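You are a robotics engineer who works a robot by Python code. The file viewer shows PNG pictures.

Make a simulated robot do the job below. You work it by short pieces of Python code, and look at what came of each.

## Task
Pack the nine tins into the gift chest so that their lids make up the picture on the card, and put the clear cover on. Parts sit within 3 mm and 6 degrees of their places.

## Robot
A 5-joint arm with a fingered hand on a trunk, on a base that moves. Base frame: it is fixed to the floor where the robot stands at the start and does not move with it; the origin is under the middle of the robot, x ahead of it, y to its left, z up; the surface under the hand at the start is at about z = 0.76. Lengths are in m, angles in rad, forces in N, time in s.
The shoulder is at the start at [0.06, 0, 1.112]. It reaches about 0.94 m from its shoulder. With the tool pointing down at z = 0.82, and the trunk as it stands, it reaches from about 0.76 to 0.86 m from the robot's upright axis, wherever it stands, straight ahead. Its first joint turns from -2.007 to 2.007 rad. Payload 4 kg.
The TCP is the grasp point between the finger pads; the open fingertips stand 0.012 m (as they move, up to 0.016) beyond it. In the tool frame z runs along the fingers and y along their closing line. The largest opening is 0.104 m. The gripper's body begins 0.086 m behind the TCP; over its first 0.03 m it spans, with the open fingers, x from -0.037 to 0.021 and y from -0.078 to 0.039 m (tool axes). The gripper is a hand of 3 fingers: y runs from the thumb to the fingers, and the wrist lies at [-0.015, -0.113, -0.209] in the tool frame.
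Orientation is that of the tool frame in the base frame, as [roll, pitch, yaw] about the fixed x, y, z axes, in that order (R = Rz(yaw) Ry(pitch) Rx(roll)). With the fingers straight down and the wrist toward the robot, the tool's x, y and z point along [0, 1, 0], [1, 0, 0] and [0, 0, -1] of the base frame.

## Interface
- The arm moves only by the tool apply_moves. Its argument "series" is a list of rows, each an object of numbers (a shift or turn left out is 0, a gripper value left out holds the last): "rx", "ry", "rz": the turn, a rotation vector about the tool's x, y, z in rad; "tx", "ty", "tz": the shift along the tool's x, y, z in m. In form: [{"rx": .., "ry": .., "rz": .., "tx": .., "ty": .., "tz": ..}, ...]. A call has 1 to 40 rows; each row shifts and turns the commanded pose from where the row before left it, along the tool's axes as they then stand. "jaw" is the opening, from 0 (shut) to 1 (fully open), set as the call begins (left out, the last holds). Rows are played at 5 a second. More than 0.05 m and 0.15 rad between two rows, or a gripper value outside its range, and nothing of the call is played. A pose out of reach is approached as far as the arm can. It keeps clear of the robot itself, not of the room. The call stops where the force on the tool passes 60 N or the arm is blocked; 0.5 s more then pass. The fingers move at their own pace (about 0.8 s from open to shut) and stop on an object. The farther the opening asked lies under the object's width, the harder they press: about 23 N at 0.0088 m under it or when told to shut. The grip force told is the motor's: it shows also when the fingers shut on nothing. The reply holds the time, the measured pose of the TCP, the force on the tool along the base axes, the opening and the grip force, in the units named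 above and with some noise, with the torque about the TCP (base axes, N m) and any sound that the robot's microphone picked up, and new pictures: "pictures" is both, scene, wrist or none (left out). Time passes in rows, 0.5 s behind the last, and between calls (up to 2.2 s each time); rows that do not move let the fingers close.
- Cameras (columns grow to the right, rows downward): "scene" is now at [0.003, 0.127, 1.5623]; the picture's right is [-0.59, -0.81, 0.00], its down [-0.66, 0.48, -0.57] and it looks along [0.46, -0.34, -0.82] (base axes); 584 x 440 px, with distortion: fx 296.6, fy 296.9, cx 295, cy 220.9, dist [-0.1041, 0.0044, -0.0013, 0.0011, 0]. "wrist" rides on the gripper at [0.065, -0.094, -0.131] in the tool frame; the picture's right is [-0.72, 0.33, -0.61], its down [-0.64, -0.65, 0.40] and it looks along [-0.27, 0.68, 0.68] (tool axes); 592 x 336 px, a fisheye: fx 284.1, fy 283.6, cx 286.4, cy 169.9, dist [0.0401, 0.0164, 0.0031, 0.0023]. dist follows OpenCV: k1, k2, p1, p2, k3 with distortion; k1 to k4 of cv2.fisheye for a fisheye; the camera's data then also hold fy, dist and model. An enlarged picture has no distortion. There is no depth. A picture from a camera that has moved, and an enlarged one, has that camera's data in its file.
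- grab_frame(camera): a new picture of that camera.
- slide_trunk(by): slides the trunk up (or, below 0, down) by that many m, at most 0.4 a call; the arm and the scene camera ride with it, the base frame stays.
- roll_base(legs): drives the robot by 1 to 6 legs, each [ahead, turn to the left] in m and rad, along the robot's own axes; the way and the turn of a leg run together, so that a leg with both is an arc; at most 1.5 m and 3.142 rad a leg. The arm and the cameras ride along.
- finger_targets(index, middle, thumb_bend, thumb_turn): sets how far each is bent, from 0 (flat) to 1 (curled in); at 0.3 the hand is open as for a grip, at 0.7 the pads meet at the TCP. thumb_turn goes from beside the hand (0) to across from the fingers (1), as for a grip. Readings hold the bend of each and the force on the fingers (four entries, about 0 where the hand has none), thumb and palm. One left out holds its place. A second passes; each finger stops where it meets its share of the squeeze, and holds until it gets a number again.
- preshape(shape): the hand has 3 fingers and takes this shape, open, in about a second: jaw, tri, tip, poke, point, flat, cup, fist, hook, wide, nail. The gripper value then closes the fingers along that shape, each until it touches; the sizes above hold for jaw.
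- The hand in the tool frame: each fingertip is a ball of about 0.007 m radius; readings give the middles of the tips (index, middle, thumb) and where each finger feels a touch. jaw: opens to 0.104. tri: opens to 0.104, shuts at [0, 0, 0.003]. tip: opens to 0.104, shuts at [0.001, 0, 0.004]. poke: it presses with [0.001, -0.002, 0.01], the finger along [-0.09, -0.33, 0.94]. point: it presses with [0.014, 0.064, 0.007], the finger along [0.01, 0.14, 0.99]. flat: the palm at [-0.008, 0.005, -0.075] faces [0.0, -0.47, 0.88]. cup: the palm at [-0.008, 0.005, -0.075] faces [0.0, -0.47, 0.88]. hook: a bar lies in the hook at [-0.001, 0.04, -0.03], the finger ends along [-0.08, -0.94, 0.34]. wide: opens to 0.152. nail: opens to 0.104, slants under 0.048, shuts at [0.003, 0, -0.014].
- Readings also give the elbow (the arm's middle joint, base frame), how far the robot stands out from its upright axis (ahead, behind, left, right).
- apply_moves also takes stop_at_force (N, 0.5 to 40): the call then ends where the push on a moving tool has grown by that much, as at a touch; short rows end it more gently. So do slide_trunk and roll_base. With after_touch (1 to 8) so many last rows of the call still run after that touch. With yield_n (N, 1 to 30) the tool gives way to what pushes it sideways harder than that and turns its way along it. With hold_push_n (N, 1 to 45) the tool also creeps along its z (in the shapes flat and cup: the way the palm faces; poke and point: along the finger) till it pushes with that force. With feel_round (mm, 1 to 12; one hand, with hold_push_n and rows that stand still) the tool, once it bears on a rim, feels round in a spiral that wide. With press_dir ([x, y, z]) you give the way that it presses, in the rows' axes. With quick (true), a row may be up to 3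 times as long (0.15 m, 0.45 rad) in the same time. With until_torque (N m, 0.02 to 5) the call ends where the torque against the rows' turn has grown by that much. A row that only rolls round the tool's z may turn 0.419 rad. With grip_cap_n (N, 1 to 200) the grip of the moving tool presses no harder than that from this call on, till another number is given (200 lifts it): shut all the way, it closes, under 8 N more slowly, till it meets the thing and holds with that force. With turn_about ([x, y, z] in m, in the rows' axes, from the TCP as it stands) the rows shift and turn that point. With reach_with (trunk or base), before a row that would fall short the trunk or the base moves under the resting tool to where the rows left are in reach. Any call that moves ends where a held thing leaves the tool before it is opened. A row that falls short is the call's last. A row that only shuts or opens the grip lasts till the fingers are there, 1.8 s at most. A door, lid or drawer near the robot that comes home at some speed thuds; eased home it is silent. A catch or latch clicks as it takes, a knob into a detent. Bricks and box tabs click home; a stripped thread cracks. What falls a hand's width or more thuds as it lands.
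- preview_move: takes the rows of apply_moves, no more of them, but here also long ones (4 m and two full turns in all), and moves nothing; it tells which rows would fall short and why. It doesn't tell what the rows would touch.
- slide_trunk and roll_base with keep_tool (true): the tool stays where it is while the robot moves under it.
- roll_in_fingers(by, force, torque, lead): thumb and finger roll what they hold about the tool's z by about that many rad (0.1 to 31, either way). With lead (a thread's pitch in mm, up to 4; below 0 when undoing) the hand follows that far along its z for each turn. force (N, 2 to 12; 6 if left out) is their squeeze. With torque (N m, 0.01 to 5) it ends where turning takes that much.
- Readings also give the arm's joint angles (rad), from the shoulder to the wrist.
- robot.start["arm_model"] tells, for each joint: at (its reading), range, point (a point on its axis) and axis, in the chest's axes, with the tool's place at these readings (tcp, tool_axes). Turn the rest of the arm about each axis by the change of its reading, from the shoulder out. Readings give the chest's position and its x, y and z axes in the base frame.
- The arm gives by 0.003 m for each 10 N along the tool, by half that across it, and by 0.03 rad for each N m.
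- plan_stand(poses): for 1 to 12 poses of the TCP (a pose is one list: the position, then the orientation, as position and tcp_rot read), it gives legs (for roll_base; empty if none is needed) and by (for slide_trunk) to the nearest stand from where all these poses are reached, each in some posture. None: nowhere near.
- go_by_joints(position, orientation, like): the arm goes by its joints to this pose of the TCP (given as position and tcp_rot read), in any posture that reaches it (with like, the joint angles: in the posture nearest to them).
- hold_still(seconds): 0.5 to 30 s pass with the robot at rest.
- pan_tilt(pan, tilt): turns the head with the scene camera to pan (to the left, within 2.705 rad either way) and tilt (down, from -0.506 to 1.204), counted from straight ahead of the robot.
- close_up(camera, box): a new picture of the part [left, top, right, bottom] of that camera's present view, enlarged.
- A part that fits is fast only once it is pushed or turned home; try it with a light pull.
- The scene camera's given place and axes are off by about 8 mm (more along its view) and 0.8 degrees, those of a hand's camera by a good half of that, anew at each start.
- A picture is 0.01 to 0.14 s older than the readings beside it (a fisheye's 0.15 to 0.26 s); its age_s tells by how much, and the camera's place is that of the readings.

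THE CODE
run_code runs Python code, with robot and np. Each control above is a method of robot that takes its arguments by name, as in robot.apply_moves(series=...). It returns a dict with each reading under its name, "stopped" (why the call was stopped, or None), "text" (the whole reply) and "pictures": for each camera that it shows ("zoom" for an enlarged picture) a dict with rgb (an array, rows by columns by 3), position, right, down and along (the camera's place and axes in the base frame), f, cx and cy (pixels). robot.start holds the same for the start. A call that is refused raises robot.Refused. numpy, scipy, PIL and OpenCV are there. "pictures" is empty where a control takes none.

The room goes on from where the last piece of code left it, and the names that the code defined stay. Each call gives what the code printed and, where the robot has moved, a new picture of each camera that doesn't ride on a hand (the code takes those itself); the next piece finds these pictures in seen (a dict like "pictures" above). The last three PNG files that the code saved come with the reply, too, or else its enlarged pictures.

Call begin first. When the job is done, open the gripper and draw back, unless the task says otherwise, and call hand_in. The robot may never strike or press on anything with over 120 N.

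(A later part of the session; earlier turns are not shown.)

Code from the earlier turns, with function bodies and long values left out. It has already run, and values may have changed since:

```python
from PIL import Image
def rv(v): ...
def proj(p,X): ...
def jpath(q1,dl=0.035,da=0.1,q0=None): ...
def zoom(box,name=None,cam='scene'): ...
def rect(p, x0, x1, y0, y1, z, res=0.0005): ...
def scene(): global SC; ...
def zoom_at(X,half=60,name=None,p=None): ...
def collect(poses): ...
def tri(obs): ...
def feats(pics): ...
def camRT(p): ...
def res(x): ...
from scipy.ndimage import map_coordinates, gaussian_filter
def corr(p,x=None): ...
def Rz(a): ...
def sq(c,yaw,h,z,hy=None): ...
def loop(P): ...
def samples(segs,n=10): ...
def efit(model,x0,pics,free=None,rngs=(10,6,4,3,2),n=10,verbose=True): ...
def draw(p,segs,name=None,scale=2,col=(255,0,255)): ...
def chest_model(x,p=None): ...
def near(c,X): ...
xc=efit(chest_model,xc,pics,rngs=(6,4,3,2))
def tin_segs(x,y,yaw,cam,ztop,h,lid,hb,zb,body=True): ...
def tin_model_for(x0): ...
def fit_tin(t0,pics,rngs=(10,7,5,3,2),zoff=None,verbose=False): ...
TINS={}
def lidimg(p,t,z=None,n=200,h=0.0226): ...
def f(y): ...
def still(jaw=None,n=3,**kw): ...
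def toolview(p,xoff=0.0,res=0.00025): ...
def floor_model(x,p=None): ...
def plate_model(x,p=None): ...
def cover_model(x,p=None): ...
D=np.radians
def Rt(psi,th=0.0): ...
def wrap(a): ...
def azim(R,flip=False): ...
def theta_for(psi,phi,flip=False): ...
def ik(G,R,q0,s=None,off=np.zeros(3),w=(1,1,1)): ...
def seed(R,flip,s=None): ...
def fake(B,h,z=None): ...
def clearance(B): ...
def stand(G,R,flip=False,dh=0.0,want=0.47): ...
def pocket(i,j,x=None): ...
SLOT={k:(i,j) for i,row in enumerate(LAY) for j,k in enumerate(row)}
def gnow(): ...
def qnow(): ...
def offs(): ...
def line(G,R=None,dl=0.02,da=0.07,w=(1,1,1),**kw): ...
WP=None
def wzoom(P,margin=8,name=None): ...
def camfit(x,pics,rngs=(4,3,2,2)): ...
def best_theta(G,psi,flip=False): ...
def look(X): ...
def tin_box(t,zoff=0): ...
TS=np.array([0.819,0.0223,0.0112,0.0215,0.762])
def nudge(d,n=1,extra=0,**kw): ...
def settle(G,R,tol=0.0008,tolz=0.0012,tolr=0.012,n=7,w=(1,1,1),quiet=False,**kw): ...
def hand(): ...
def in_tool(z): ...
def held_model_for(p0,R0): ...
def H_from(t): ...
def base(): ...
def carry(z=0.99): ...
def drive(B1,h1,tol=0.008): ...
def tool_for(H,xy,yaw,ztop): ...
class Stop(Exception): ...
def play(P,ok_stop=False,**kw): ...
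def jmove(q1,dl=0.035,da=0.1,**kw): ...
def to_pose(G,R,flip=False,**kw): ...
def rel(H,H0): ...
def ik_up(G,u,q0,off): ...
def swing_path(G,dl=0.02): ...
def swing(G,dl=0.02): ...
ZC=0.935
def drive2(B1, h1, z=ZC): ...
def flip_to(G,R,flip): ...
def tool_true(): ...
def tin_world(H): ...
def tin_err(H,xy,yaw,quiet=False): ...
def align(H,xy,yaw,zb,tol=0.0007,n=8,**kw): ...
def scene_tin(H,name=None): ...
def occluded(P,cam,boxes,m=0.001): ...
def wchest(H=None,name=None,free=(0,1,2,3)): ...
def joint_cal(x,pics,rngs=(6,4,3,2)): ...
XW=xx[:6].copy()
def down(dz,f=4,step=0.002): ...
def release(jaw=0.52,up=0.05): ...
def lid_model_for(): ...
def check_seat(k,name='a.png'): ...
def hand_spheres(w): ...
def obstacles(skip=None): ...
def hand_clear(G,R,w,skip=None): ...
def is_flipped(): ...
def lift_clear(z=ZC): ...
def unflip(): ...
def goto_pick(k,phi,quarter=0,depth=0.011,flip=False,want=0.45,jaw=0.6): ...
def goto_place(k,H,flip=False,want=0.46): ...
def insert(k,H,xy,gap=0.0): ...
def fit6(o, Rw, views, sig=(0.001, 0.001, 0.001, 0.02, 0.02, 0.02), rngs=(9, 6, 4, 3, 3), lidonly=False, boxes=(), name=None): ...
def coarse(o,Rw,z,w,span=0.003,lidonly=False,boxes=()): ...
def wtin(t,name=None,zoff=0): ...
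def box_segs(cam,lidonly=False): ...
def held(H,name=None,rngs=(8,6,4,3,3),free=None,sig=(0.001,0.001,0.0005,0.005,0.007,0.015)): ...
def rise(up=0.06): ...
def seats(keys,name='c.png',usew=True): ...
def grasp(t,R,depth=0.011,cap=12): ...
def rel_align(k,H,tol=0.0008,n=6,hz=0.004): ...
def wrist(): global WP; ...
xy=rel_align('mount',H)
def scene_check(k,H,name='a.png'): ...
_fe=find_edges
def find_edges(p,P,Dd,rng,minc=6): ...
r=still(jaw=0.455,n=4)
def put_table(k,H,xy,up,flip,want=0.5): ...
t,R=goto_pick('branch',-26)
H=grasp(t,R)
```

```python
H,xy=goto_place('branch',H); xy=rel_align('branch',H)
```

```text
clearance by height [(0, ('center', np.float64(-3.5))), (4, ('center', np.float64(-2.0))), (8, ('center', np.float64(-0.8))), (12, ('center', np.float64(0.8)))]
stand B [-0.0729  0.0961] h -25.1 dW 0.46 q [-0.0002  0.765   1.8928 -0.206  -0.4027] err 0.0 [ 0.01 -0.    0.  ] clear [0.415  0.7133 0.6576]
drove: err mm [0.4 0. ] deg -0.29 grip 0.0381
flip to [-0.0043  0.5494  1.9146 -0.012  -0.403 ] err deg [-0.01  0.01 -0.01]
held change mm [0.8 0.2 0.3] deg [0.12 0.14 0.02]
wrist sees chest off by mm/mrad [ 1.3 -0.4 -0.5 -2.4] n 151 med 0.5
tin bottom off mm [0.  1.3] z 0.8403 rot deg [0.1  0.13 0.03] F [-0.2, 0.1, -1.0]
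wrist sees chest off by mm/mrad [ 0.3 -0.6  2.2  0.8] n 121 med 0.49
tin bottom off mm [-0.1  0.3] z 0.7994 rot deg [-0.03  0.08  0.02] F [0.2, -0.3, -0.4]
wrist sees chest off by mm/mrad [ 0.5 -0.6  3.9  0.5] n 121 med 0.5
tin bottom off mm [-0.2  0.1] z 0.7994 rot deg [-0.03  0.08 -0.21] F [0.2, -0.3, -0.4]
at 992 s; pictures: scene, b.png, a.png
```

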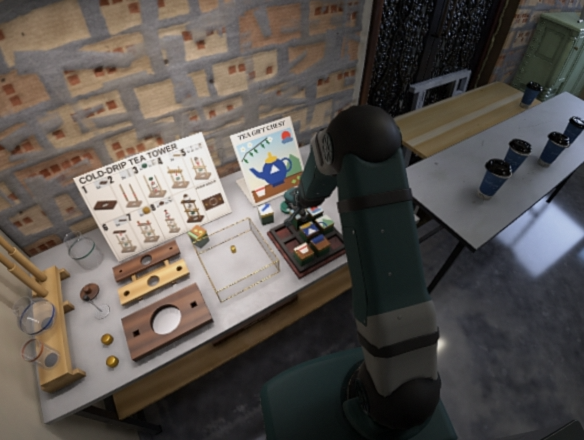

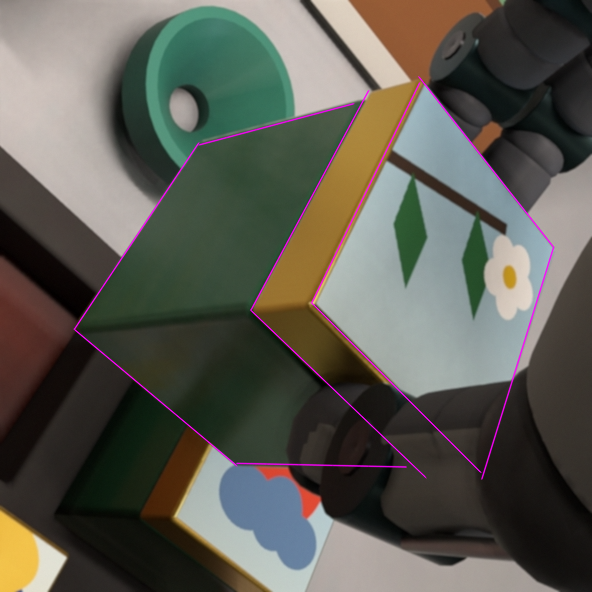

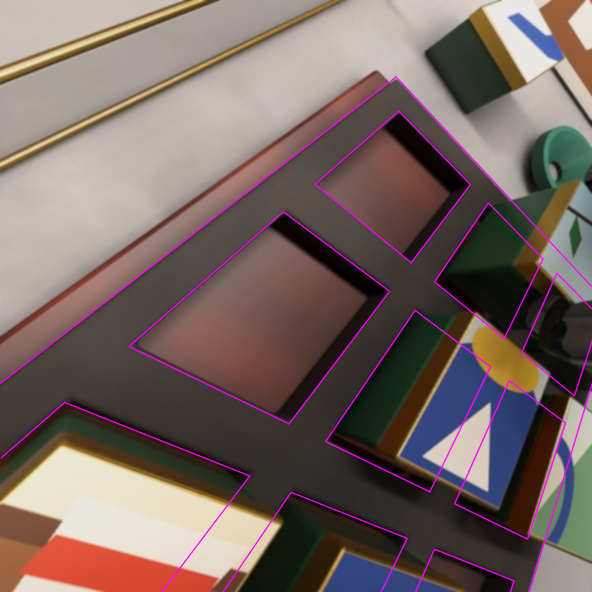

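```python
insert('branch',H,xy,gap=0.0098)
r=still(jaw=0.455,n=4); hand(); print(r.get('touch')); rise(); seats(['branch'],'d.png')
t,R=goto_pick('flowers',-33,quarter=-1); H=grasp(t,R)
Image.open('d.png').save('d.png')
```

```text
tin bottom off mm [-0.1  2.9] z 0.7883 rot deg [ 0.12  0.03 -0.  ] F [0.6, -0.2, -0.9]
tin bottom off mm [-0.1  2. ] z 0.7868 rot deg [0.19 0.09 0.15] F [0.1, 0.2, 0.0]
grip 0.0388 11.3 ff [5.6, 5.4, 0.1, 0.0, 10.9, 0.1] tips [[0.009, 0.0273, 0.0037], [-0.0092, 0.027, 0.0044], [0.0, -0.0272, 0.0027]] F [0.1, 0.2, 0.0]
grip 0.0455 0.0 ff [0.0, 0.1, 0.1, 0.0, 0.4, 0.1] tips [[0.0092, 0.031, 0.0038], [-0.0098, 0.031, 0.0047], [0.0003, -0.0307, 0.0029]] F [0.5, -0.8, 0.5]
None
branch seat mm [-0.7 -0.2  0.5] deg [ 0.6 -0.6 -0.5]
psi -6.5 theta -22.1 clear [('chest', np.float64(113.2)), ('sun', np.float64(116.8))]
stand B [-0.1099 -0.0421] h -33.0 dW 0.45 q [-0.0002  0.8077  1.9133 -0.3174 -0.5939] err 0.0 [ 0.01 -0.    0.01] clear [0.4367 0.587  0.799 ]
drove: err mm [0.4 1.4] deg 0.0 grip 0.0458
flip to [ 0.005   0.543   1.9487 -0.0902 -0.5996] err deg [ 0.01 -0.    0.01]
at [ 0.4235 -0.3975  0.8493] err mm [0.5 0.9 1.3] rot deg [-0.1  -0.13  0.16] tries 1
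moved mm [ 0.3 -1.6] deg -0.19
at [ 0.4233 -0.4001  0.8073] err mm [ 0.1 -0.9 -0.7] rot deg [ 0.13 -0.15 -0.13] tries 1
grip 0.0389 12.2 ff [5.9, 6.0, 0.0, 0.0, 11.7, 0.0] tips [[0.0081, 0.0273, 0.004], [-0.0081, 0.0272, 0.0043], [0.0, -0.0283, 0.0028]] F [0.2, -0.2, 0.6]
[[0.0087, 0.0228, 0.0038], [-0.0076, 0.0224, 0.0037], [-0.0005, -0.0234, 0.003]]
held change mm [ 1.1 -0.4  0.4] deg [ 0.09 -0.02 -1.2 ]
held change mm [0.1 0.  0.1] deg [0.04 0.36 0.13]
grip 0.0389 12.2 ff [5.9, 6.1, 0.1, 0.1, 11.7, 0.0] tips [[0.0081, 0.0273, 0.004], [-0.0081, 0.0272, 0.0043], [0.0, -0.0283, 0.0028]] F [-0.7, 1.2, -0.5]
H [-0.0024 -0.0005 -0.007 ]
at 1057 s; pictures: scene, a.png, b.png, d.png
```

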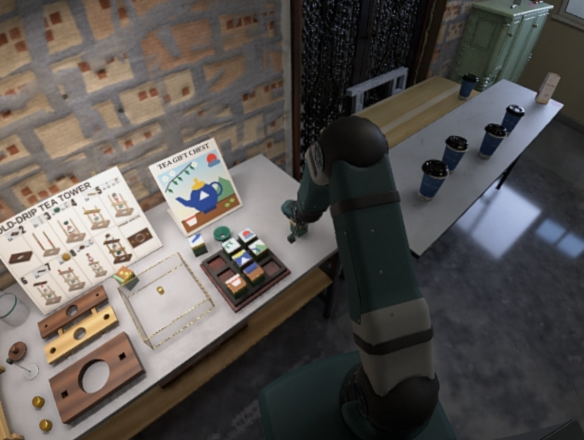

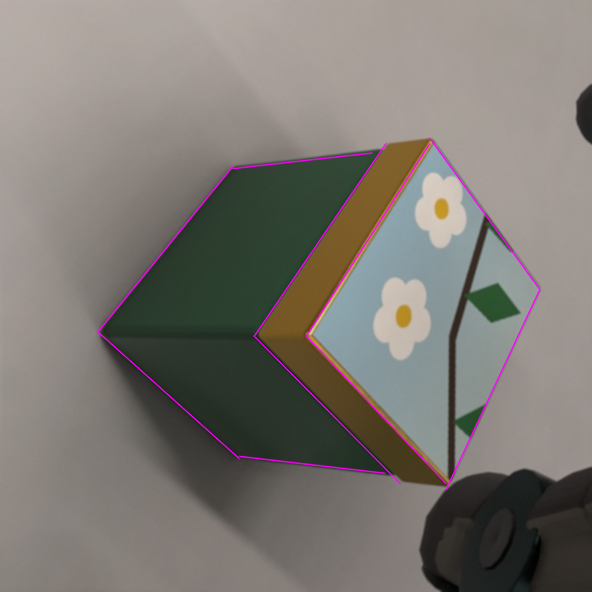

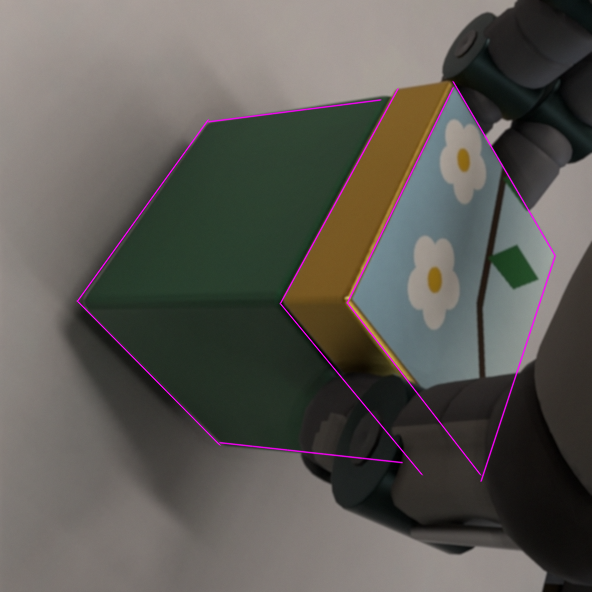

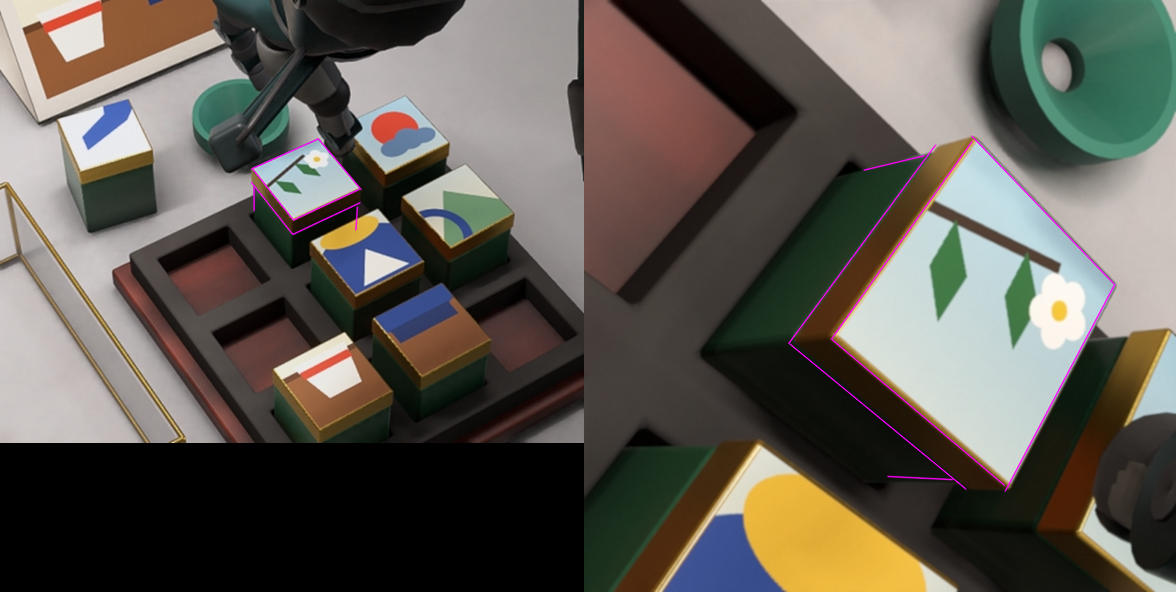

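```python
put_table('flowers',H,(0.365,-0.47),D(272),True)
t,R=goto_pick('spout',-38,quarter=-1); H=grasp(t,R)
```

```text
clear [('chest', np.float64(198.0)), ('mount', np.float64(210.5))]
stand B [-0.0691 -0.2911] h -23.2 dW 0.54 q [-0.0002  0.9671  1.5431  1.3736  2.5543] err 0.0 [-0.01  0.    0.01] clear [0.3688 0.3377 1.0421]
drove: err mm [-1.1 -0.9] deg -0.07 grip 0.0392
flip to [-0.003   0.8142  1.472   1.5975  2.5562] err deg [-0.08  0.03  0.09]
held change mm [-1. -1.  0.] deg [ 0.01 -0.17  0.31]
tin bottom off mm [ 1.9 -1.1] z 0.7745 rot deg [-0.15  0.12  0.43] F [-0.3, -0.1, -1.7]
   stopped in row 8: the force on the tool changed by as much as was asked; the commanded pose now lies on the row's line, as far along as the tool got
tin bottom off mm [ 1.  -0.7] z 0.7628 rot deg [-0.11  0.13  0.44] F [0.3, -1.3, 1.0]
open 0.0582 [0.1, 0.0, 0.0, 0.0, 0.0, 0.0] [0.4, -0.4, 0.1]
moved mm [1.  1.3] deg 0.78
flowers [ 0.367  -0.4694] -86.78084011425612
psi -17.0 theta -16.8 clear [('chest', np.float64(25.1)), ('cover', np.float64(41.4))]
stand B [0.0182 0.3581] h -38.0 dW 0.58 q [-0.0002  1.039   1.3547  0.047  -0.4659] err 0.0 [ 0. -0.  0.] clear [0.3531 0.9647 0.3872]
flip to [ 0.01    0.2686  2.3124 -0.0853 -0.0098] err deg [-0.32  0.14 -0.24]
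drove: err mm [0.3 2.2] deg 0.1 grip 0.0582
flip to [ 0.0039  0.8315  1.3869  0.2218 -0.468 ] err deg [-0.01  0.01 -0.01]
at [ 0.6179 -0.1144  0.8494] err mm [ 0.6 -0.2  1.4] rot deg [ 0.13 -0.   -0.04] tries 1
moved mm [1.2 0. ] deg 0.27
at [ 0.6175 -0.1145  0.8087] err mm [-0.4 -0.3  0.7] rot deg [-0.24 -0.02  0.17] tries 0
grip 0.0404 12.2 ff [5.2, 5.3, 0.0, 0.0, 10.5, 0.1] tips [[0.0076, 0.0267, 0.0042], [-0.0094, 0.0268, 0.0045], [0.0009, -0.0279, 0.0027]] F [-0.4, -0.3, 0.5]
[[0.0081, 0.0222, 0.0039], [-0.0092, 0.0221, 0.0043], [0.0003, -0.0234, 0.0021]]
held change mm [ 1.  -0.5  0.6] deg [ 0.16 -0.14 -0.42]
held change mm [ 0.2 -0.1  0.1] deg [ 0.1   0.12 -0.  ]
grip 0.0403 12.0 ff [5.2, 5.3, 0.0, 0.0, 10.6, 0.0] tips [[0.0076, 0.0267, 0.0042], [-0.0094, 0.0268, 0.0045], [0.0009, -0.0279, 0.0027]] F [0.2, 0.1, -0.9]
H [-0.002  -0.0006 -0.0071]
at 1198 s; pictures: scene, c.png, a.png, b.png
```

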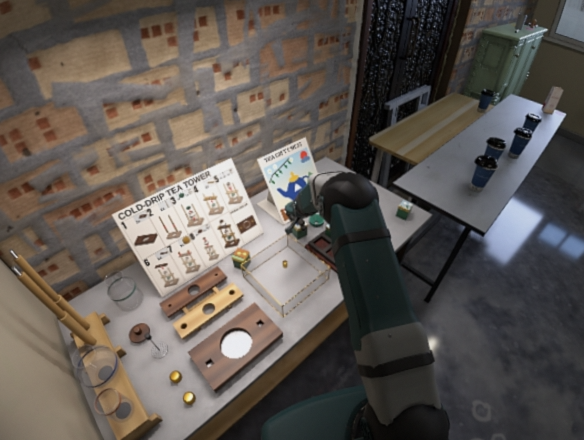

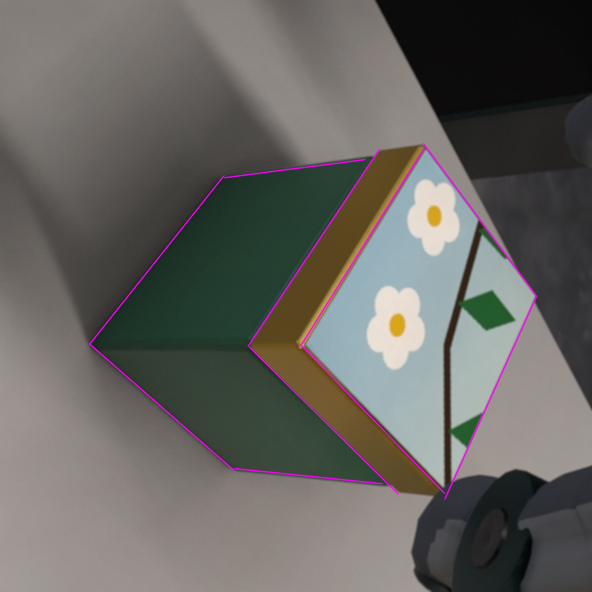

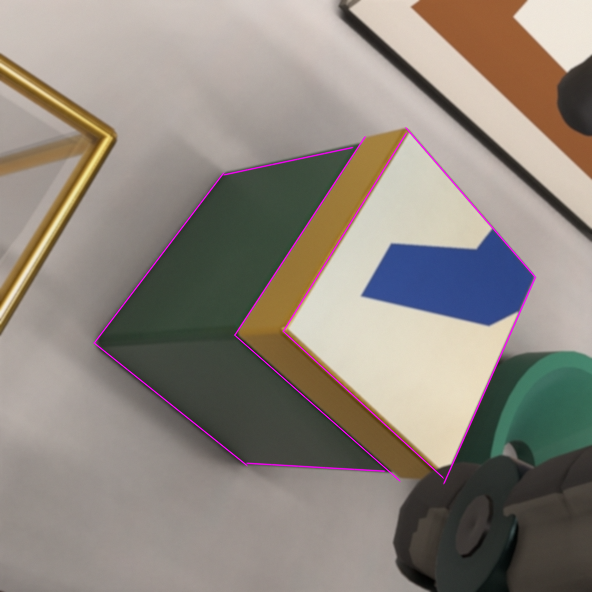

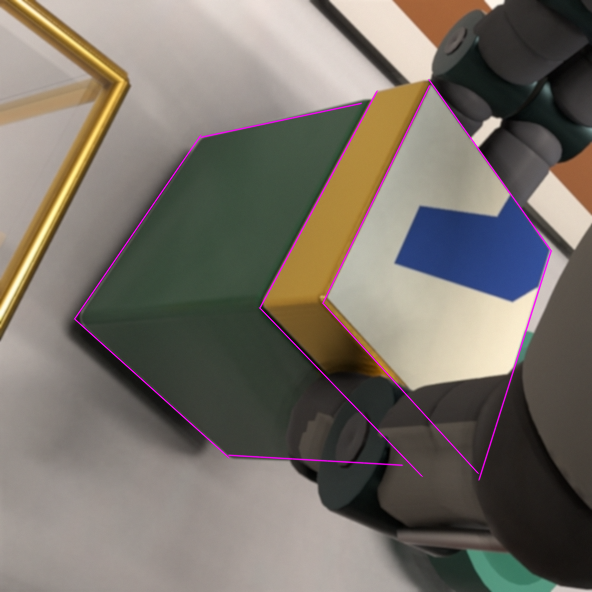

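```python
put_table('spout',H,(0.358,-0.345),D(281),True)
t,R=goto_pick('spout',-61); H=grasp(t,R)
```

```text
clear [('chest', np.float64(70.6)), ('flowers', np.float64(75.9))]
stand B [-0.0726 -0.2728] h -9.8 dW 0.5 q [-0.0002  0.8779  1.7212  1.2512  2.6722] err 0.0 [-0.01  0.    0.01] clear [0.3743 0.3561 1.0243]
drove: err mm [2.3 2. ] deg -0.29 grip 0.0389
flip to [0.0013 0.7489 1.5827 1.5187 2.6675] err deg [ 0.16 -0.03 -0.16]
held change mm [-0.5 -0.8 -0. ] deg [-0.07 -0.28  0.05]
tin bottom off mm [-0.2 -1.3] z 0.7761 rot deg [ 0.01 -0.1  -0.11] F [-0.5, 0.2, -0.2]
   stopped in row 9: the force on the tool changed by as much as was asked; the commanded pose now lies on the row's line, as far along as the tool got
tin bottom off mm [ 1.7 -2.2] z 0.7631 rot deg [ 0.07 -0.27 -0.22] F [-0.1, 0.3, 1.2]
open 0.0569 [0.0, 0.1, 0.0, 0.0, 0.0, 0.0] [-1.0, 0.2, -0.3]
moved mm [-0.5 -0.3] deg -0.33
spout [ 0.3592 -0.3475] -79.55693175816316
psi -79.6 theta 14.7 clear [('flowers', np.float64(32.1)), ('chest', np.float64(48.8))]
stand B [0.0069 0.2283] h -61.0 dW 0.485 q [-0.0002  0.8623  1.7786 -0.1872  0.41  ] err 0.0 [ 0.   -0.01  0.01] clear [0.3501 0.8356 0.5175]
flip to [ 0.0245  0.2723  2.3084 -0.085  -0.0178] err deg [-0.6   0.12 -0.42]
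drove: err mm [1.1 3.7] deg -0.05 grip 0.0569
flip to [0.0021 0.6215 1.8063 0.0262 0.4077] err deg [-0.01  0.02 -0.02]
at [ 0.3586 -0.3477  0.8473] err mm [-0.6 -0.2 -0.7] rot deg [-0.15  0.01 -0.11] tries 1
moved mm [-1.1  0.6] deg 0.08
at [ 0.3587 -0.3474  0.8082] err mm [-0.  -0.2  0.2] rot deg [ 0.5   0.24 -0.22] tries 1
grip 0.0383 12.3 ff [5.7, 6.4, 0.0, 0.0, 11.8, 0.0] tips [[0.0094, 0.0275, 0.0044], [-0.0088, 0.027, 0.0041], [-0.0002, -0.0279, 0.002]] F [-0.1, 0.0, 0.8]
[[0.0087, 0.0218, 0.0041], [-0.0094, 0.0219, 0.0041], [0.0004, -0.0233, 0.0025]]
held change mm [ 0.1  0.1 -0. ] deg [ 0.25  0.08 -0.29]
held change mm [-0.1 -0.  -0.1] deg [0.12 0.06 0.  ]
grip 0.0381 11.5 ff [5.6, 6.2, 0.0, 0.0, 11.8, 0.1] tips [[0.0094, 0.0275, 0.0044], [-0.0078, 0.0265, 0.004], [-0.0002, -0.0279, 0.002]] F [-1.3, -0.8, -0.8]
H [ 0.0024 -0.0005 -0.0072]
at 1348 s; pictures: scene, c.png, a.png, b.png
```

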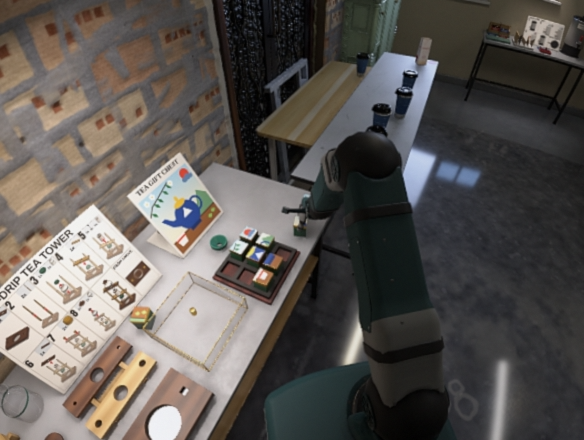

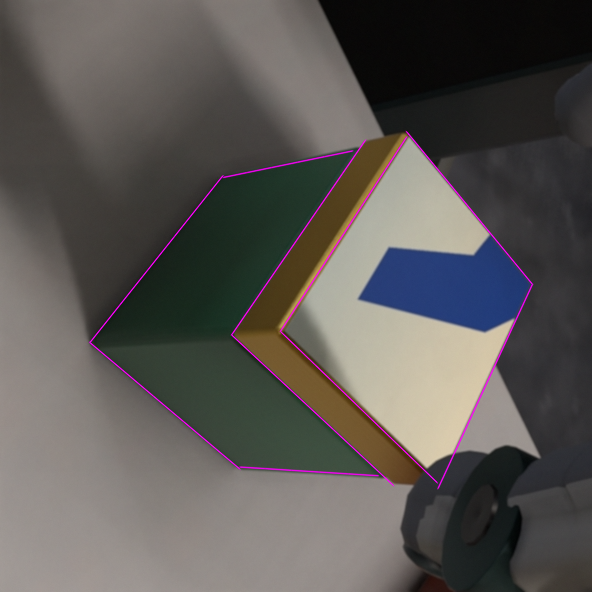

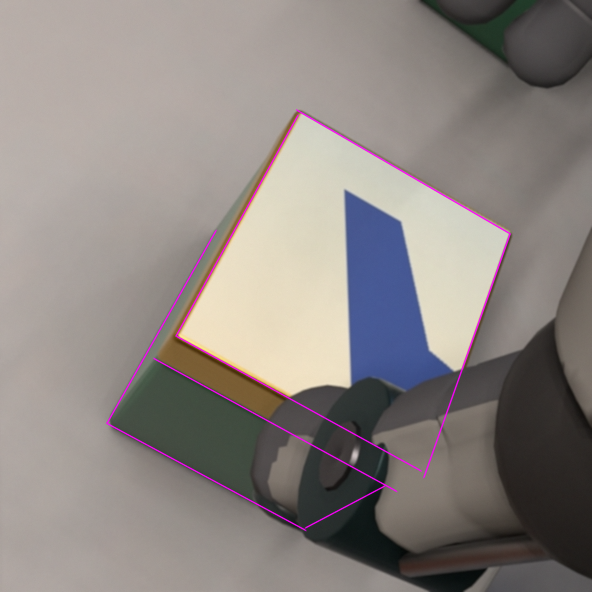

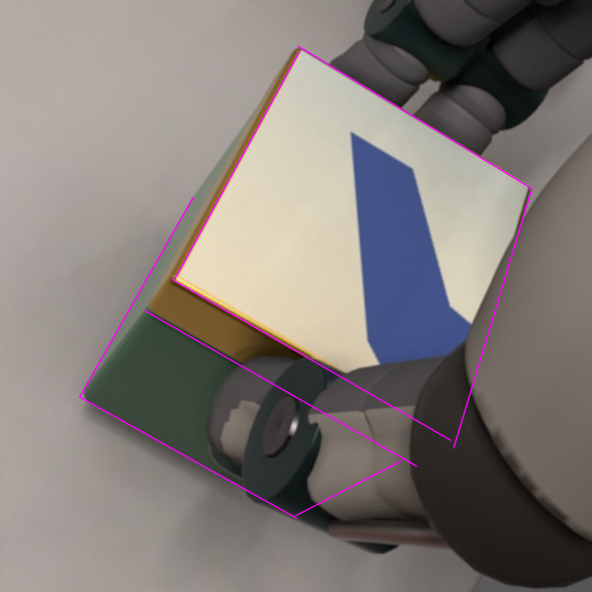

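```python
H,xy=goto_place('spout',H); xy=rel_align('spout',H)
```

```text
clearance by height [(0, ('cup', np.float64(-3.1))), (4, ('cup', np.float64(-2.1))), (8, ('cup', np.float64(-0.6))), (12, ('cup', np.float64(1.2)))]
stand B [-0.1755 -0.2642] h 11.5 dW 0.46 q [-0.0002  0.7813  1.8883 -0.2082  0.3969] err 0.0 [0.01 0.   0.01] clear [0.4775 0.4111 1.027 ]
drove: err mm [-2.4 -1.9] deg -0.0 grip 0.039
flip to [-0.0049  0.5646  1.9096 -0.0128  0.4014] err deg [0.17 0.03 0.13]
held change mm [0.7 1.6 0. ] deg [ 0.28  0.3  -0.29]
wrist sees chest off by mm/mrad [ 0.3 -0.   1.9  1. ] n 49 med 0.25
tin bottom off mm [0.4 0.8] z 0.8394 rot deg [0.02 0.21 0.25] F [-0.6, -0.3, -0.9]
wrist sees chest off by mm/mrad [ 1.4  0.1  1.4 -0.8] n 33 med 0.2
tin bottom off mm [-0.1 -0.3] z 0.7977 rot deg [-0.12  0.08  0.23] F [-0.3, -0.6, -0.3]
wrist sees chest off by mm/mrad [ 0.8 -1.   1.8 -0.6] n 44 med 0.23
tin bottom off mm [0.6 0.8] z 0.7977 rot deg [-0.12  0.08  0.12] F [-0.3, -0.6, -0.3]
wrist sees chest off by mm/mrad [ 0.8 -1.   1.6 -0.6] n 44 med 0.27
tin bottom off mm [0.6 0.7] z 0.7977 rot deg [-0.12  0.08  0.13] F [-0.6, 0.3, -1.0]
wrist sees chest off by mm/mrad [ 0.8 -1.   1.9 -0.7] n 44 med 0.24
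tin bottom off mm [0.6 0.8] z 0.7977 rot deg [-0.12  0.08  0.12] F [0.2, 0.3, -0.3]
wrist sees chest off by mm/mrad [-0.1 -0.6 -0.2  0.1] n 44 med 0.25
tin bottom off mm [-0.5 -0.3] z 0.7985 rot deg [-0.14  0.11  0.11] F [-0.2, -0.4, 0.1]
at 1417 s; pictures: scene, b.png, a.png
```

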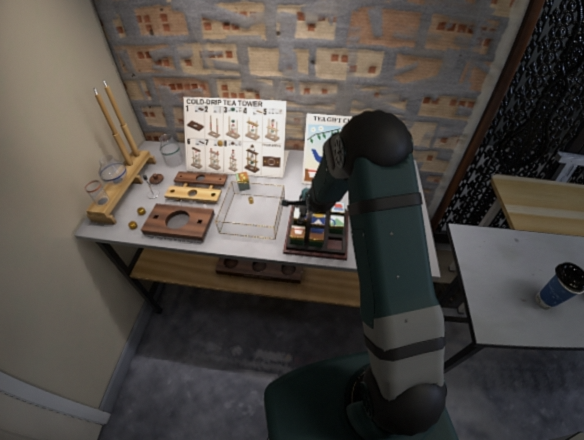

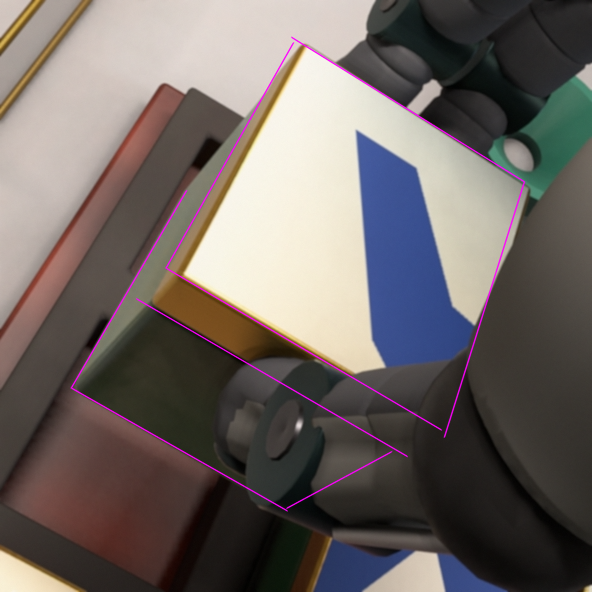

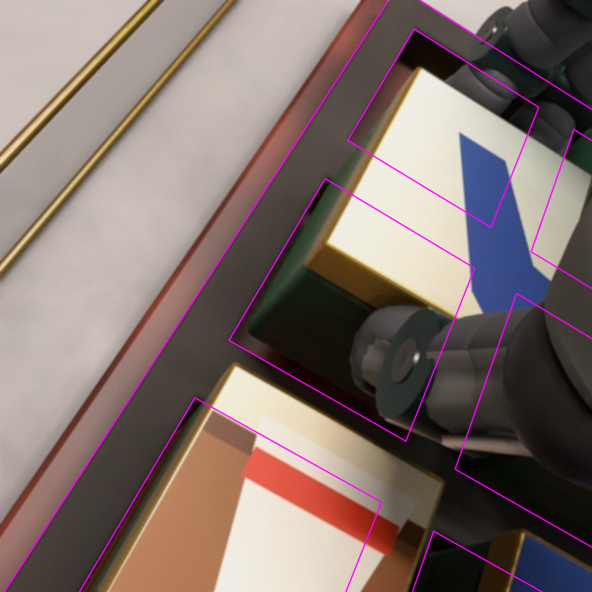

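```python
def held_fine(H,name=None):
    wrist(); p0,R0=H; P=(tin_box([0,0,0],-TS[0]))@R0.T+p0; w=in_tool(WP); uv=proj(w,P); a=uv.min(0)-8; b=uv.max(0)+8
    z=in_tool(zoom([max(a[0],0),max(a[1],0),min(b[0],592),min(b[1],336)],None,'wrist'))
    o,Rw,x=fit6(p0,R0,[(z,w,2.5)],sig=(0.001,0.001,0.0005,0.005,0.007,0.015),rngs=(7,5,4,3,3),name=name); print('held change mm',(x[:3]*1000).round(1),'deg',np.degrees(x[3:]).round(2)); return o,Rw
H=held_fine((H[0]-H[1]@[0.0003,0.0018,0],H[1]),'b.png'); xy=rel_align('spout',H)
```

```text
held change mm [ 0.2 -0.2  0.1] deg [ 0.02  0.32 -0.07]
wrist sees chest off by mm/mrad [-0.2 -0.6 -0.   0.2] n 44 med 0.24
tin bottom off mm [-1.  -2.2] z 0.7986 rot deg [-0.08  0.42  0.02] F [-0.2, -0.4, 0.1]
wrist sees chest off by mm/mrad [ 1.7 -0.   0.8 -2.3] n 44 med 0.25
tin bottom off mm [ 0.1 -1. ] z 0.7966 rot deg [0.07 0.43 0.05] F [0.2, -0.3, -0.4]
wrist sees chest off by mm/mrad [ 1.6 -0.   0.7 -2.1] n 44 med 0.24
tin bottom off mm [ 0.2 -1. ] z 0.7966 rot deg [0.08 0.43 0.05] F [0.3, -0.7, -0.6]
wrist sees chest off by mm/mrad [ 1.5  0.1  1.7 -0.4] n 33 med 0.25
tin bottom off mm [0.2 0.2] z 0.798 rot deg [0.04 0.45 0.1 ] F [0.0, -0.1, -0.9]
at 1420 s; pictures: scene, b.png
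```

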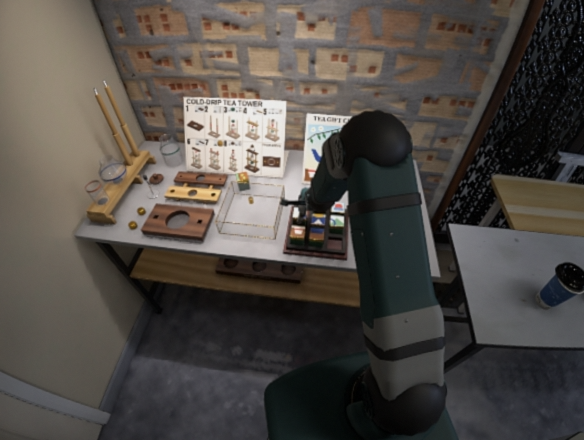

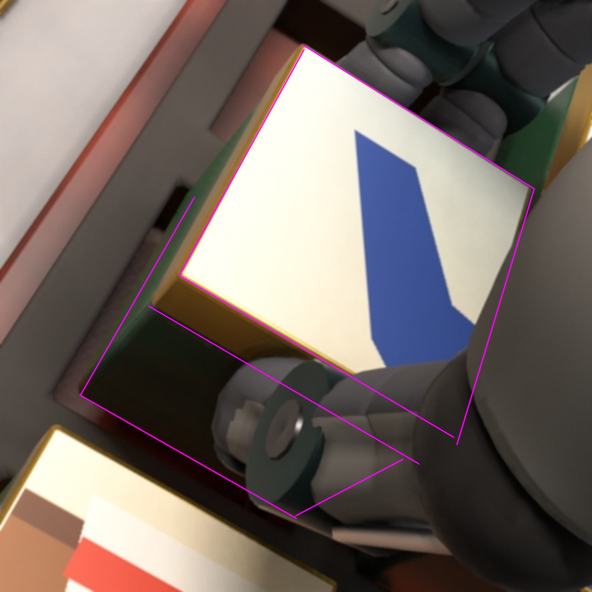

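```python
_held2=held
def held(H,name=None,rngs=None,free=None):
    return _held2(H,name,(10,7,5,3,3),free) if free is not None else held_fine(H,name)
insert('spout',H,xy,gap=0.0098)
r=still(jaw=0.455,n=4); hand(); print(r.get('touch')); rise(); seats(['spout'],'d.png')
t,R=goto_pick('flowers',-63.5); H=grasp(t,R)
Image.open('d.png').save('d.png')
```

```text
tin bottom off mm [-1.8 -0.4] z 0.7897 rot deg [0.08 0.48 0.2 ] F [-0.4, -0.1, -0.6]
tin bottom off mm [-1.8 -1. ] z 0.786 rot deg [-0.05  0.5   0.23] F [0.0, -0.8, 0.3]
grip 0.0393 12.0 ff [5.9, 5.7, 0.0, 0.0, 11.5, 0.0] tips [[0.009, 0.0257, 0.0033], [-0.0082, 0.0254, 0.0043], [0.0, -0.0276, 0.0031]] F [0.0, -0.8, 0.3]
grip 0.0459 0.1 ff [0.1, 0.0, 0.0, 0.1, 0.8, 0.1] tips [[0.0086, 0.0288, 0.0043], [-0.0094, 0.0297, 0.0042], [0.0, -0.0315, 0.0032]] F [0.7, -0.1, 1.4]
[None, None, [-0.001, -0.0398, 0.001]]
spout seat mm [ 0.5  0.1 -0.5] deg [-0.8 -0.1  1.5]
psi -86.8 theta 18.9 clear [('chest', np.float64(162.6)), ('mount', np.float64(175.9))]
stand B [0.0006 0.194 ] h -63.5 dW 0.56 q [-0.0002  1.0195  1.4447 -0.0371  0.5178] err 0.0 [ 0.   -0.01  0.  ] clear [0.3526 0.8017 0.5523]
drove: err mm [0.8 0.7] deg 0.18 grip 0.0474
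flip to [0.0038 0.7982 1.4902 0.139  0.5169] err deg [ 0.   -0.01  0.01]
at [ 0.366  -0.4697  0.8464] err mm [-1.  -0.3 -1.6] rot deg [0.03 0.02 0.06] tries 1
moved mm [-0.4 -0.4] deg 1.2
at [ 0.3668 -0.4696  0.8074] err mm [-0.   0.  -0.6] rot deg [-0.03 -0.1  -0.25] tries 1
grip 0.0407 12.1 ff [5.2, 5.3, 0.0, 0.1, 10.4, 0.1] tips [[0.0083, 0.0274, 0.0039], [-0.0081, 0.0265, 0.0041], [-0.0006, -0.0278, 0.0022]] F [-0.6, 0.5, -0.3]
[[0.0087, 0.0217, 0.0043], [-0.0091, 0.0214, 0.0041], [-0.0004, -0.0225, 0.0031]]
held change mm [1.1 0.5 0.1] deg [-0.01  0.04  0.03]
held change mm [-0.   0.7  0. ] deg [-0.01 -0.04  0.  ]
grip 0.0407 12.0 ff [5.1, 5.3, 0.0, 0.1, 10.6, 0.1] tips [[0.0083, 0.0274, 0.0039], [-0.0081, 0.0265, 0.0041], [-0.0006, -0.0278, 0.0022]] F [-0.3, -0.3, -0.4]
H [ 0.0029  0.0001 -0.0072]
at 1493 s; pictures: scene, a.png, b.png, d.png
```

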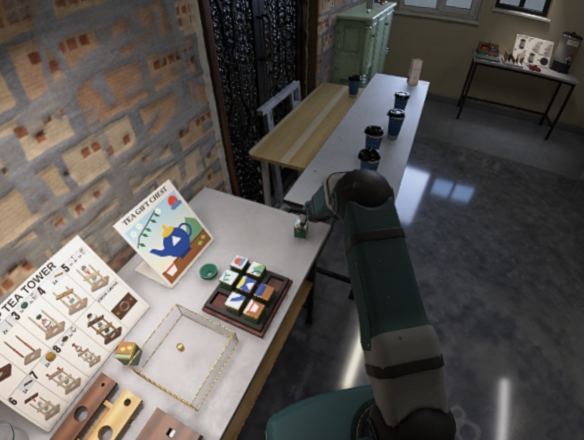

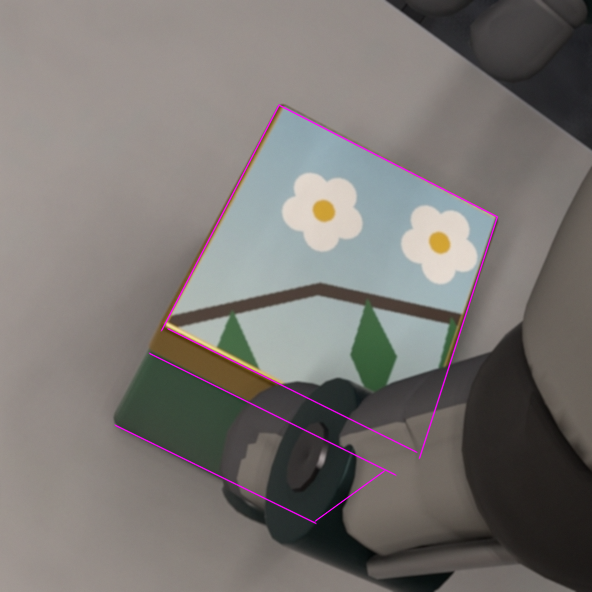

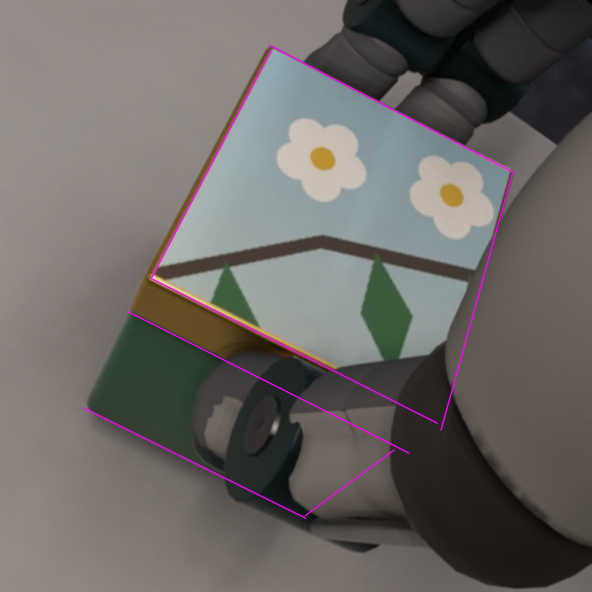

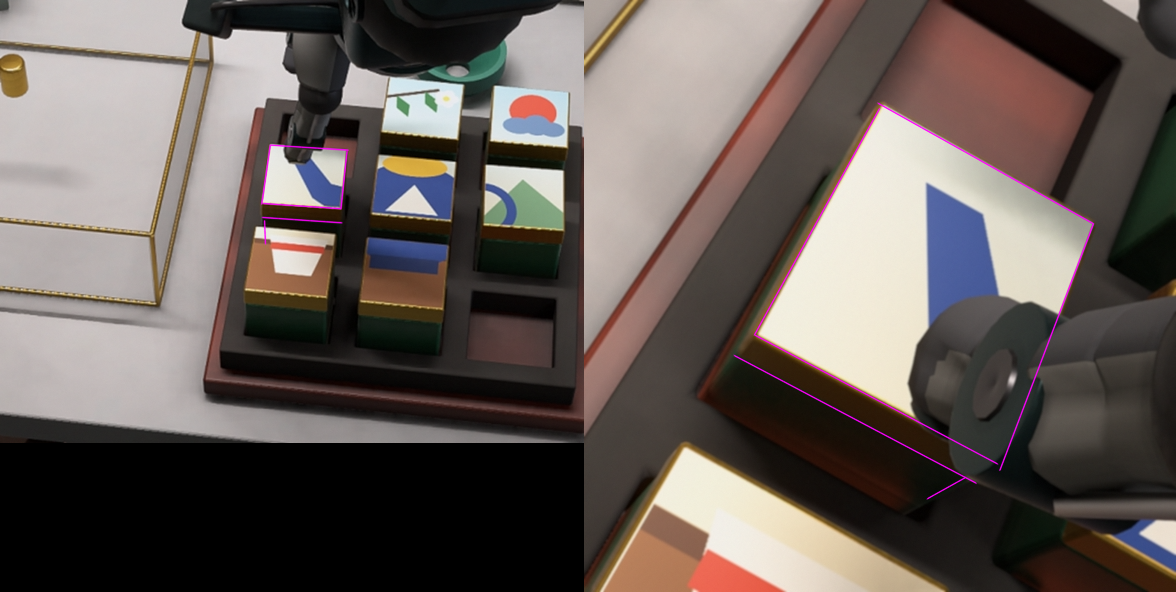

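```python
H,xy=goto_place('flowers',H); xy=rel_align('flowers',H)
```

```text
clearance by height [(0, ('spout', np.float64(-4.1))), (4, ('spout', np.float64(-3.1))), (8, ('spout', np.float64(-1.5))), (12, ('spout', np.float64(0.4)))]
stand B [-0.1435 -0.3345] h 16.0 dW 0.495 q [-0.0002  0.8586  1.7452 -0.1775  0.5207] err 0.0 [0.01 0.   0.01] clear [0.4381 0.3352 1.0933]
drove: err mm [1.2 1.9] deg -0.16 grip 0.0397
flip to [-0.0022  0.6386  1.7903 -0.0026  0.5202] err deg [-0. -0. -0.]
held change mm [ 0.3 -0.4  0.1] deg [ 0.03  0.15 -0.39]
wrist sees chest off by mm/mrad [ 0.3 -1.2 -8.4  0.5] n 25 med 0.44
tin bottom off mm [0.9 0.8] z 0.8411 rot deg [-0.4  -0.16 -0.07] F [0.1, -0.9, -0.4]
wrist sees chest off by mm/mrad [-1.1 -0.4  0.2  3.6] n 20 med 0.15
tin bottom off mm [0.9 0.3] z 0.8007 rot deg [-0.34 -0.16 -0.04] F [-0.7, 0.4, -1.0]
wrist sees chest off by mm/mrad [ 1.2 -0.3 -0.5  0.2] n 15 med 0.22
tin bottom off mm [-1.5  0.3] z 0.8007 rot deg [-0.34 -0.16 -0.01] F [-0.7, 0.4, -1.0]
wrist sees chest off by mm/mrad [-4.4  0.3  1.7 14.4] n 18 med 0.37
Traceback (most recent call last):
  File "code65", line 2, in <module>
    H,xy=goto_place('flowers',H); xy=rel_align('flowers',H)
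                                     ~~~~~~~~~^^^^^^^^^^^^^
  File "code52", line 4, in rel_align
    x=wchest(H); assert np.abs((x-xc)[[0,1,3]]).max()<0.005; xy=pocket(*SLOT[k],x); b,e=tin_err(H,xy,x[2]); d=np.r_[xy-b[:2],x[3]+hz-b[2]]
                        ^^^^^^^^^^^^^^^^^^^^^^^^^^^^^^^^^^^
AssertionError
at 1564 s; pictures: scene, b.png, a.png
```

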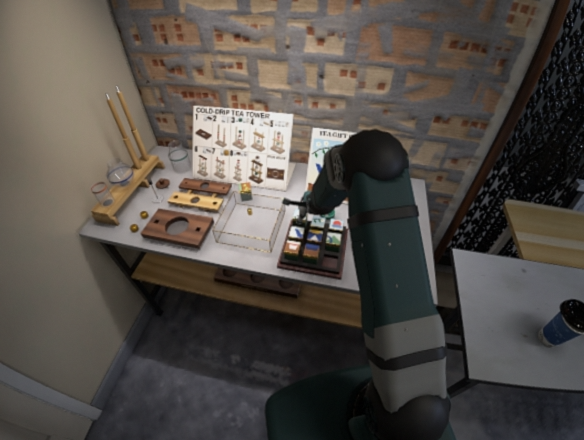

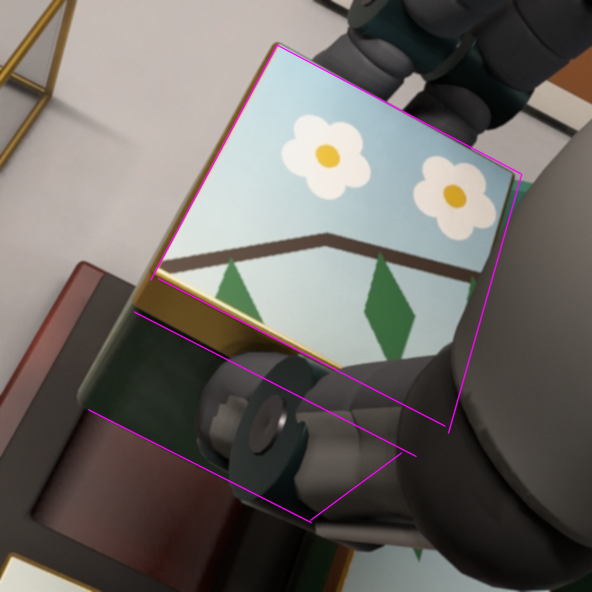

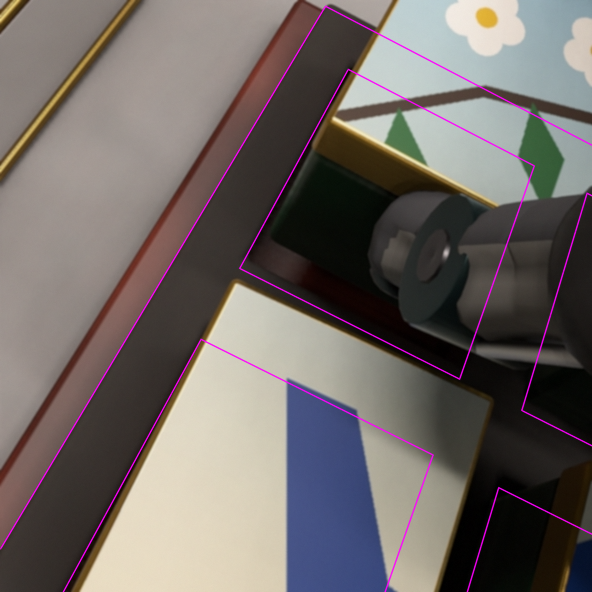

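```python
H=held_fine(H)
x=wchest(H,free=(0,1)); xy=pocket(*SLOT['flowers'],x); tin_err(H,xy,xc[2])
def overlay(k,H,x,name='b.png'):
    o,Rw=tin_world(H); z=corr(zoom([130,150,330,336],None,'wrist'),XW); z['rgb']=(255*(z['rgb']/255.)**0.5).astype(np.uint8)
    draw(z,loop(sq(pocket(*SLOT[k],x),x[2],xc[5],x[3]))+loop(sq(x[:2],x[2],xc[6],x[3]))+[(o+Rw@a,o+Rw@b_) for a,b_ in box_segs(Rw.T@(z['position']-o))],name)
overlay('flowers',H,x)
```

```text
held change mm [0.2 0.1 0. ] deg [ 0.01  0.21 -0.31]
wrist sees chest off by mm/mrad [ 0.1 -0.1  0.   0. ] n 13 med 0.71
tin bottom off mm [-0.7  1.3] z 0.8014 rot deg [-0.19  0.14 -0.27] F [-0.1, 0.4, -0.5]
at 1564 s; pictures: b.png
```

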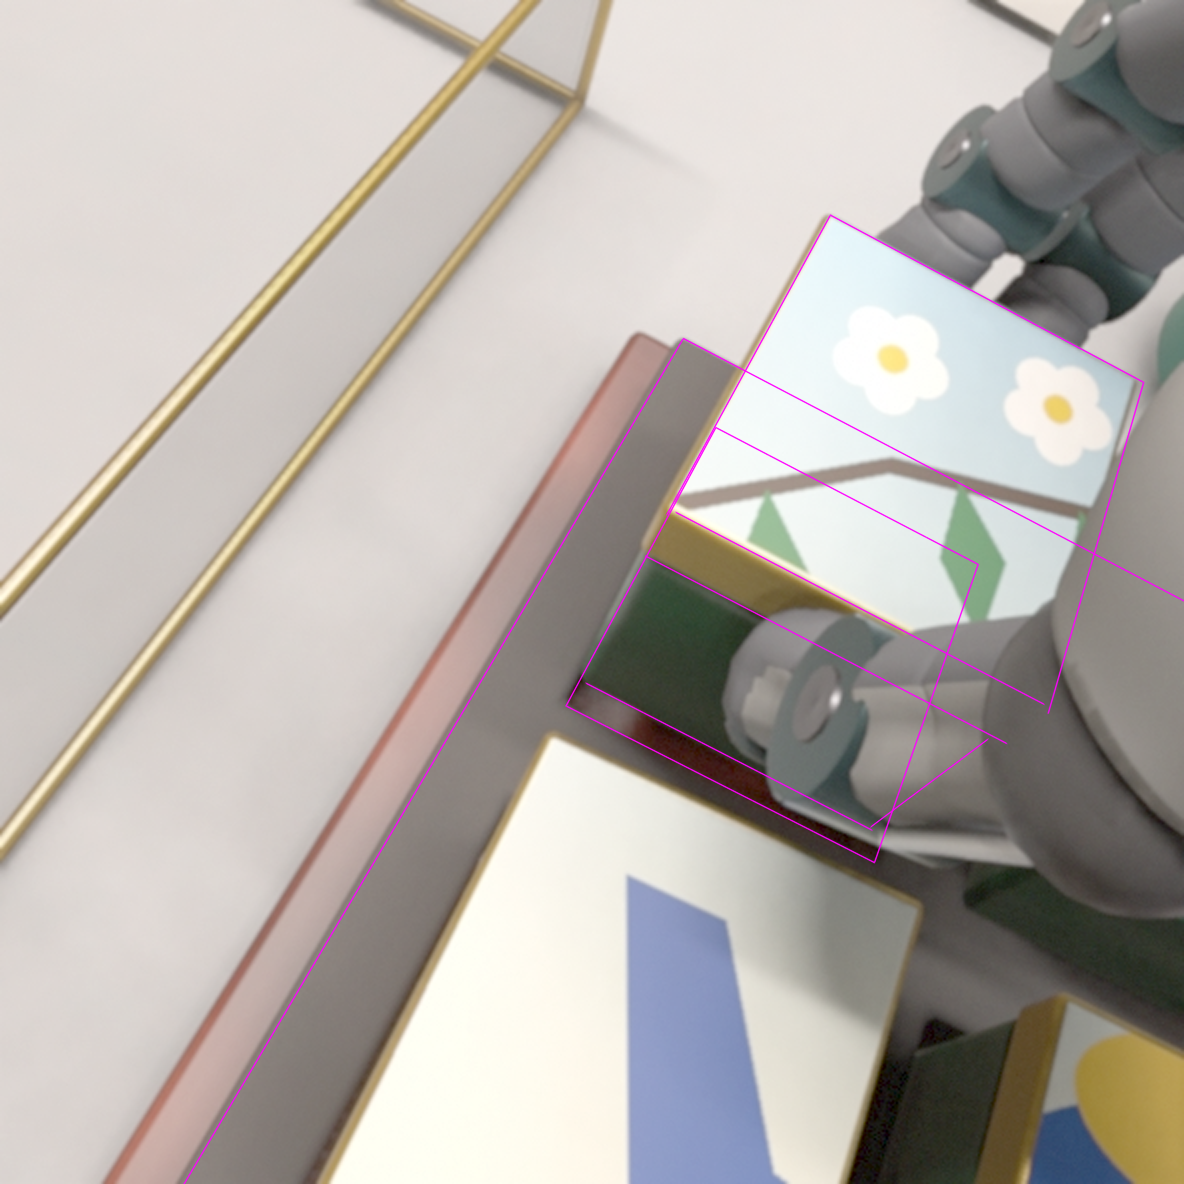

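```python
H=(H[0]+H[1]@[0,0.0008,0],H[1]@rv([0.01,0,0]))
for i in range(5):
    x=wchest(H,free=(0,1)); xy=pocket(*SLOT['flowers'],x); b,e=tin_err(H,xy,xc[2]); d=np.r_[xy-b[:2],0.7985-b[2]]
    if np.linalg.norm(d[:2])<0.0007: break
    nudge(d*0.6,stop_at_force=4)
overlay('flowers',H,x)
```

```text
wrist sees chest off by mm/mrad [ 0.1 -0.1  0.   0. ] n 13 med 0.99
tin bottom off mm [-0.5  2.6] z 0.8014 rot deg [ 0.38  0.07 -0.28] F [-0.1, 0.4, -0.5]
wrist sees chest off by mm/mrad [-0.9 -0.2  0.   0. ] n 13 med 0.37
tin bottom off mm [ 3.  -0.1] z 0.7997 rot deg [ 0.28 -0.14 -0.44] F [-0.8, 1.2, -0.3]
numpy/_core/fromnumeric.py:3860: RuntimeWarning: Mean of empty slice.
  return _methods._mean(a, axis=axis, dtype=dtype,
numpy/_core/_methods.py:144: RuntimeWarning: invalid value encountered in scalar divide
  ret = ret.dtype.type(ret / rcount)
wrist sees chest off by mm/mrad [-142.8   16.2    0.     0. ] n 0 med nan
tin bottom off mm [140.2 -16.1] z 0.7978 rot deg [ 0.28  0.08 -0.33] F [-0.2, 0.8, -0.6]
Traceback (most recent call last):
  File "code67", line 6, in <module>
    nudge(d*0.6,stop_at_force=4)
    ~~~~~^^^^^^^^^^^^^^^^^^^^^^^
  File "code27", line 4, in nudge
    return upd(robot.apply_moves(series=[dict(tx=float(t[0]),ty=float(t[1]),tz=float(t[2]))]*n+[{}]*extra,**kw))
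               ~~~~~~~~~~~~~~~~~^^^^^^^^^^^^^^^^^^^^^^^^^^^^^^^^^^^^^^^^^^^^^^^^^^^^^^^^^^^^^^^^^^^^^^^^^^^^^^^
Refused: row 1 steps farther than a row can; nothing moved
at 1567 s; pictures: scene, 1518_zoom.png, 1524_zoom.png, 1530_zoom.png
```

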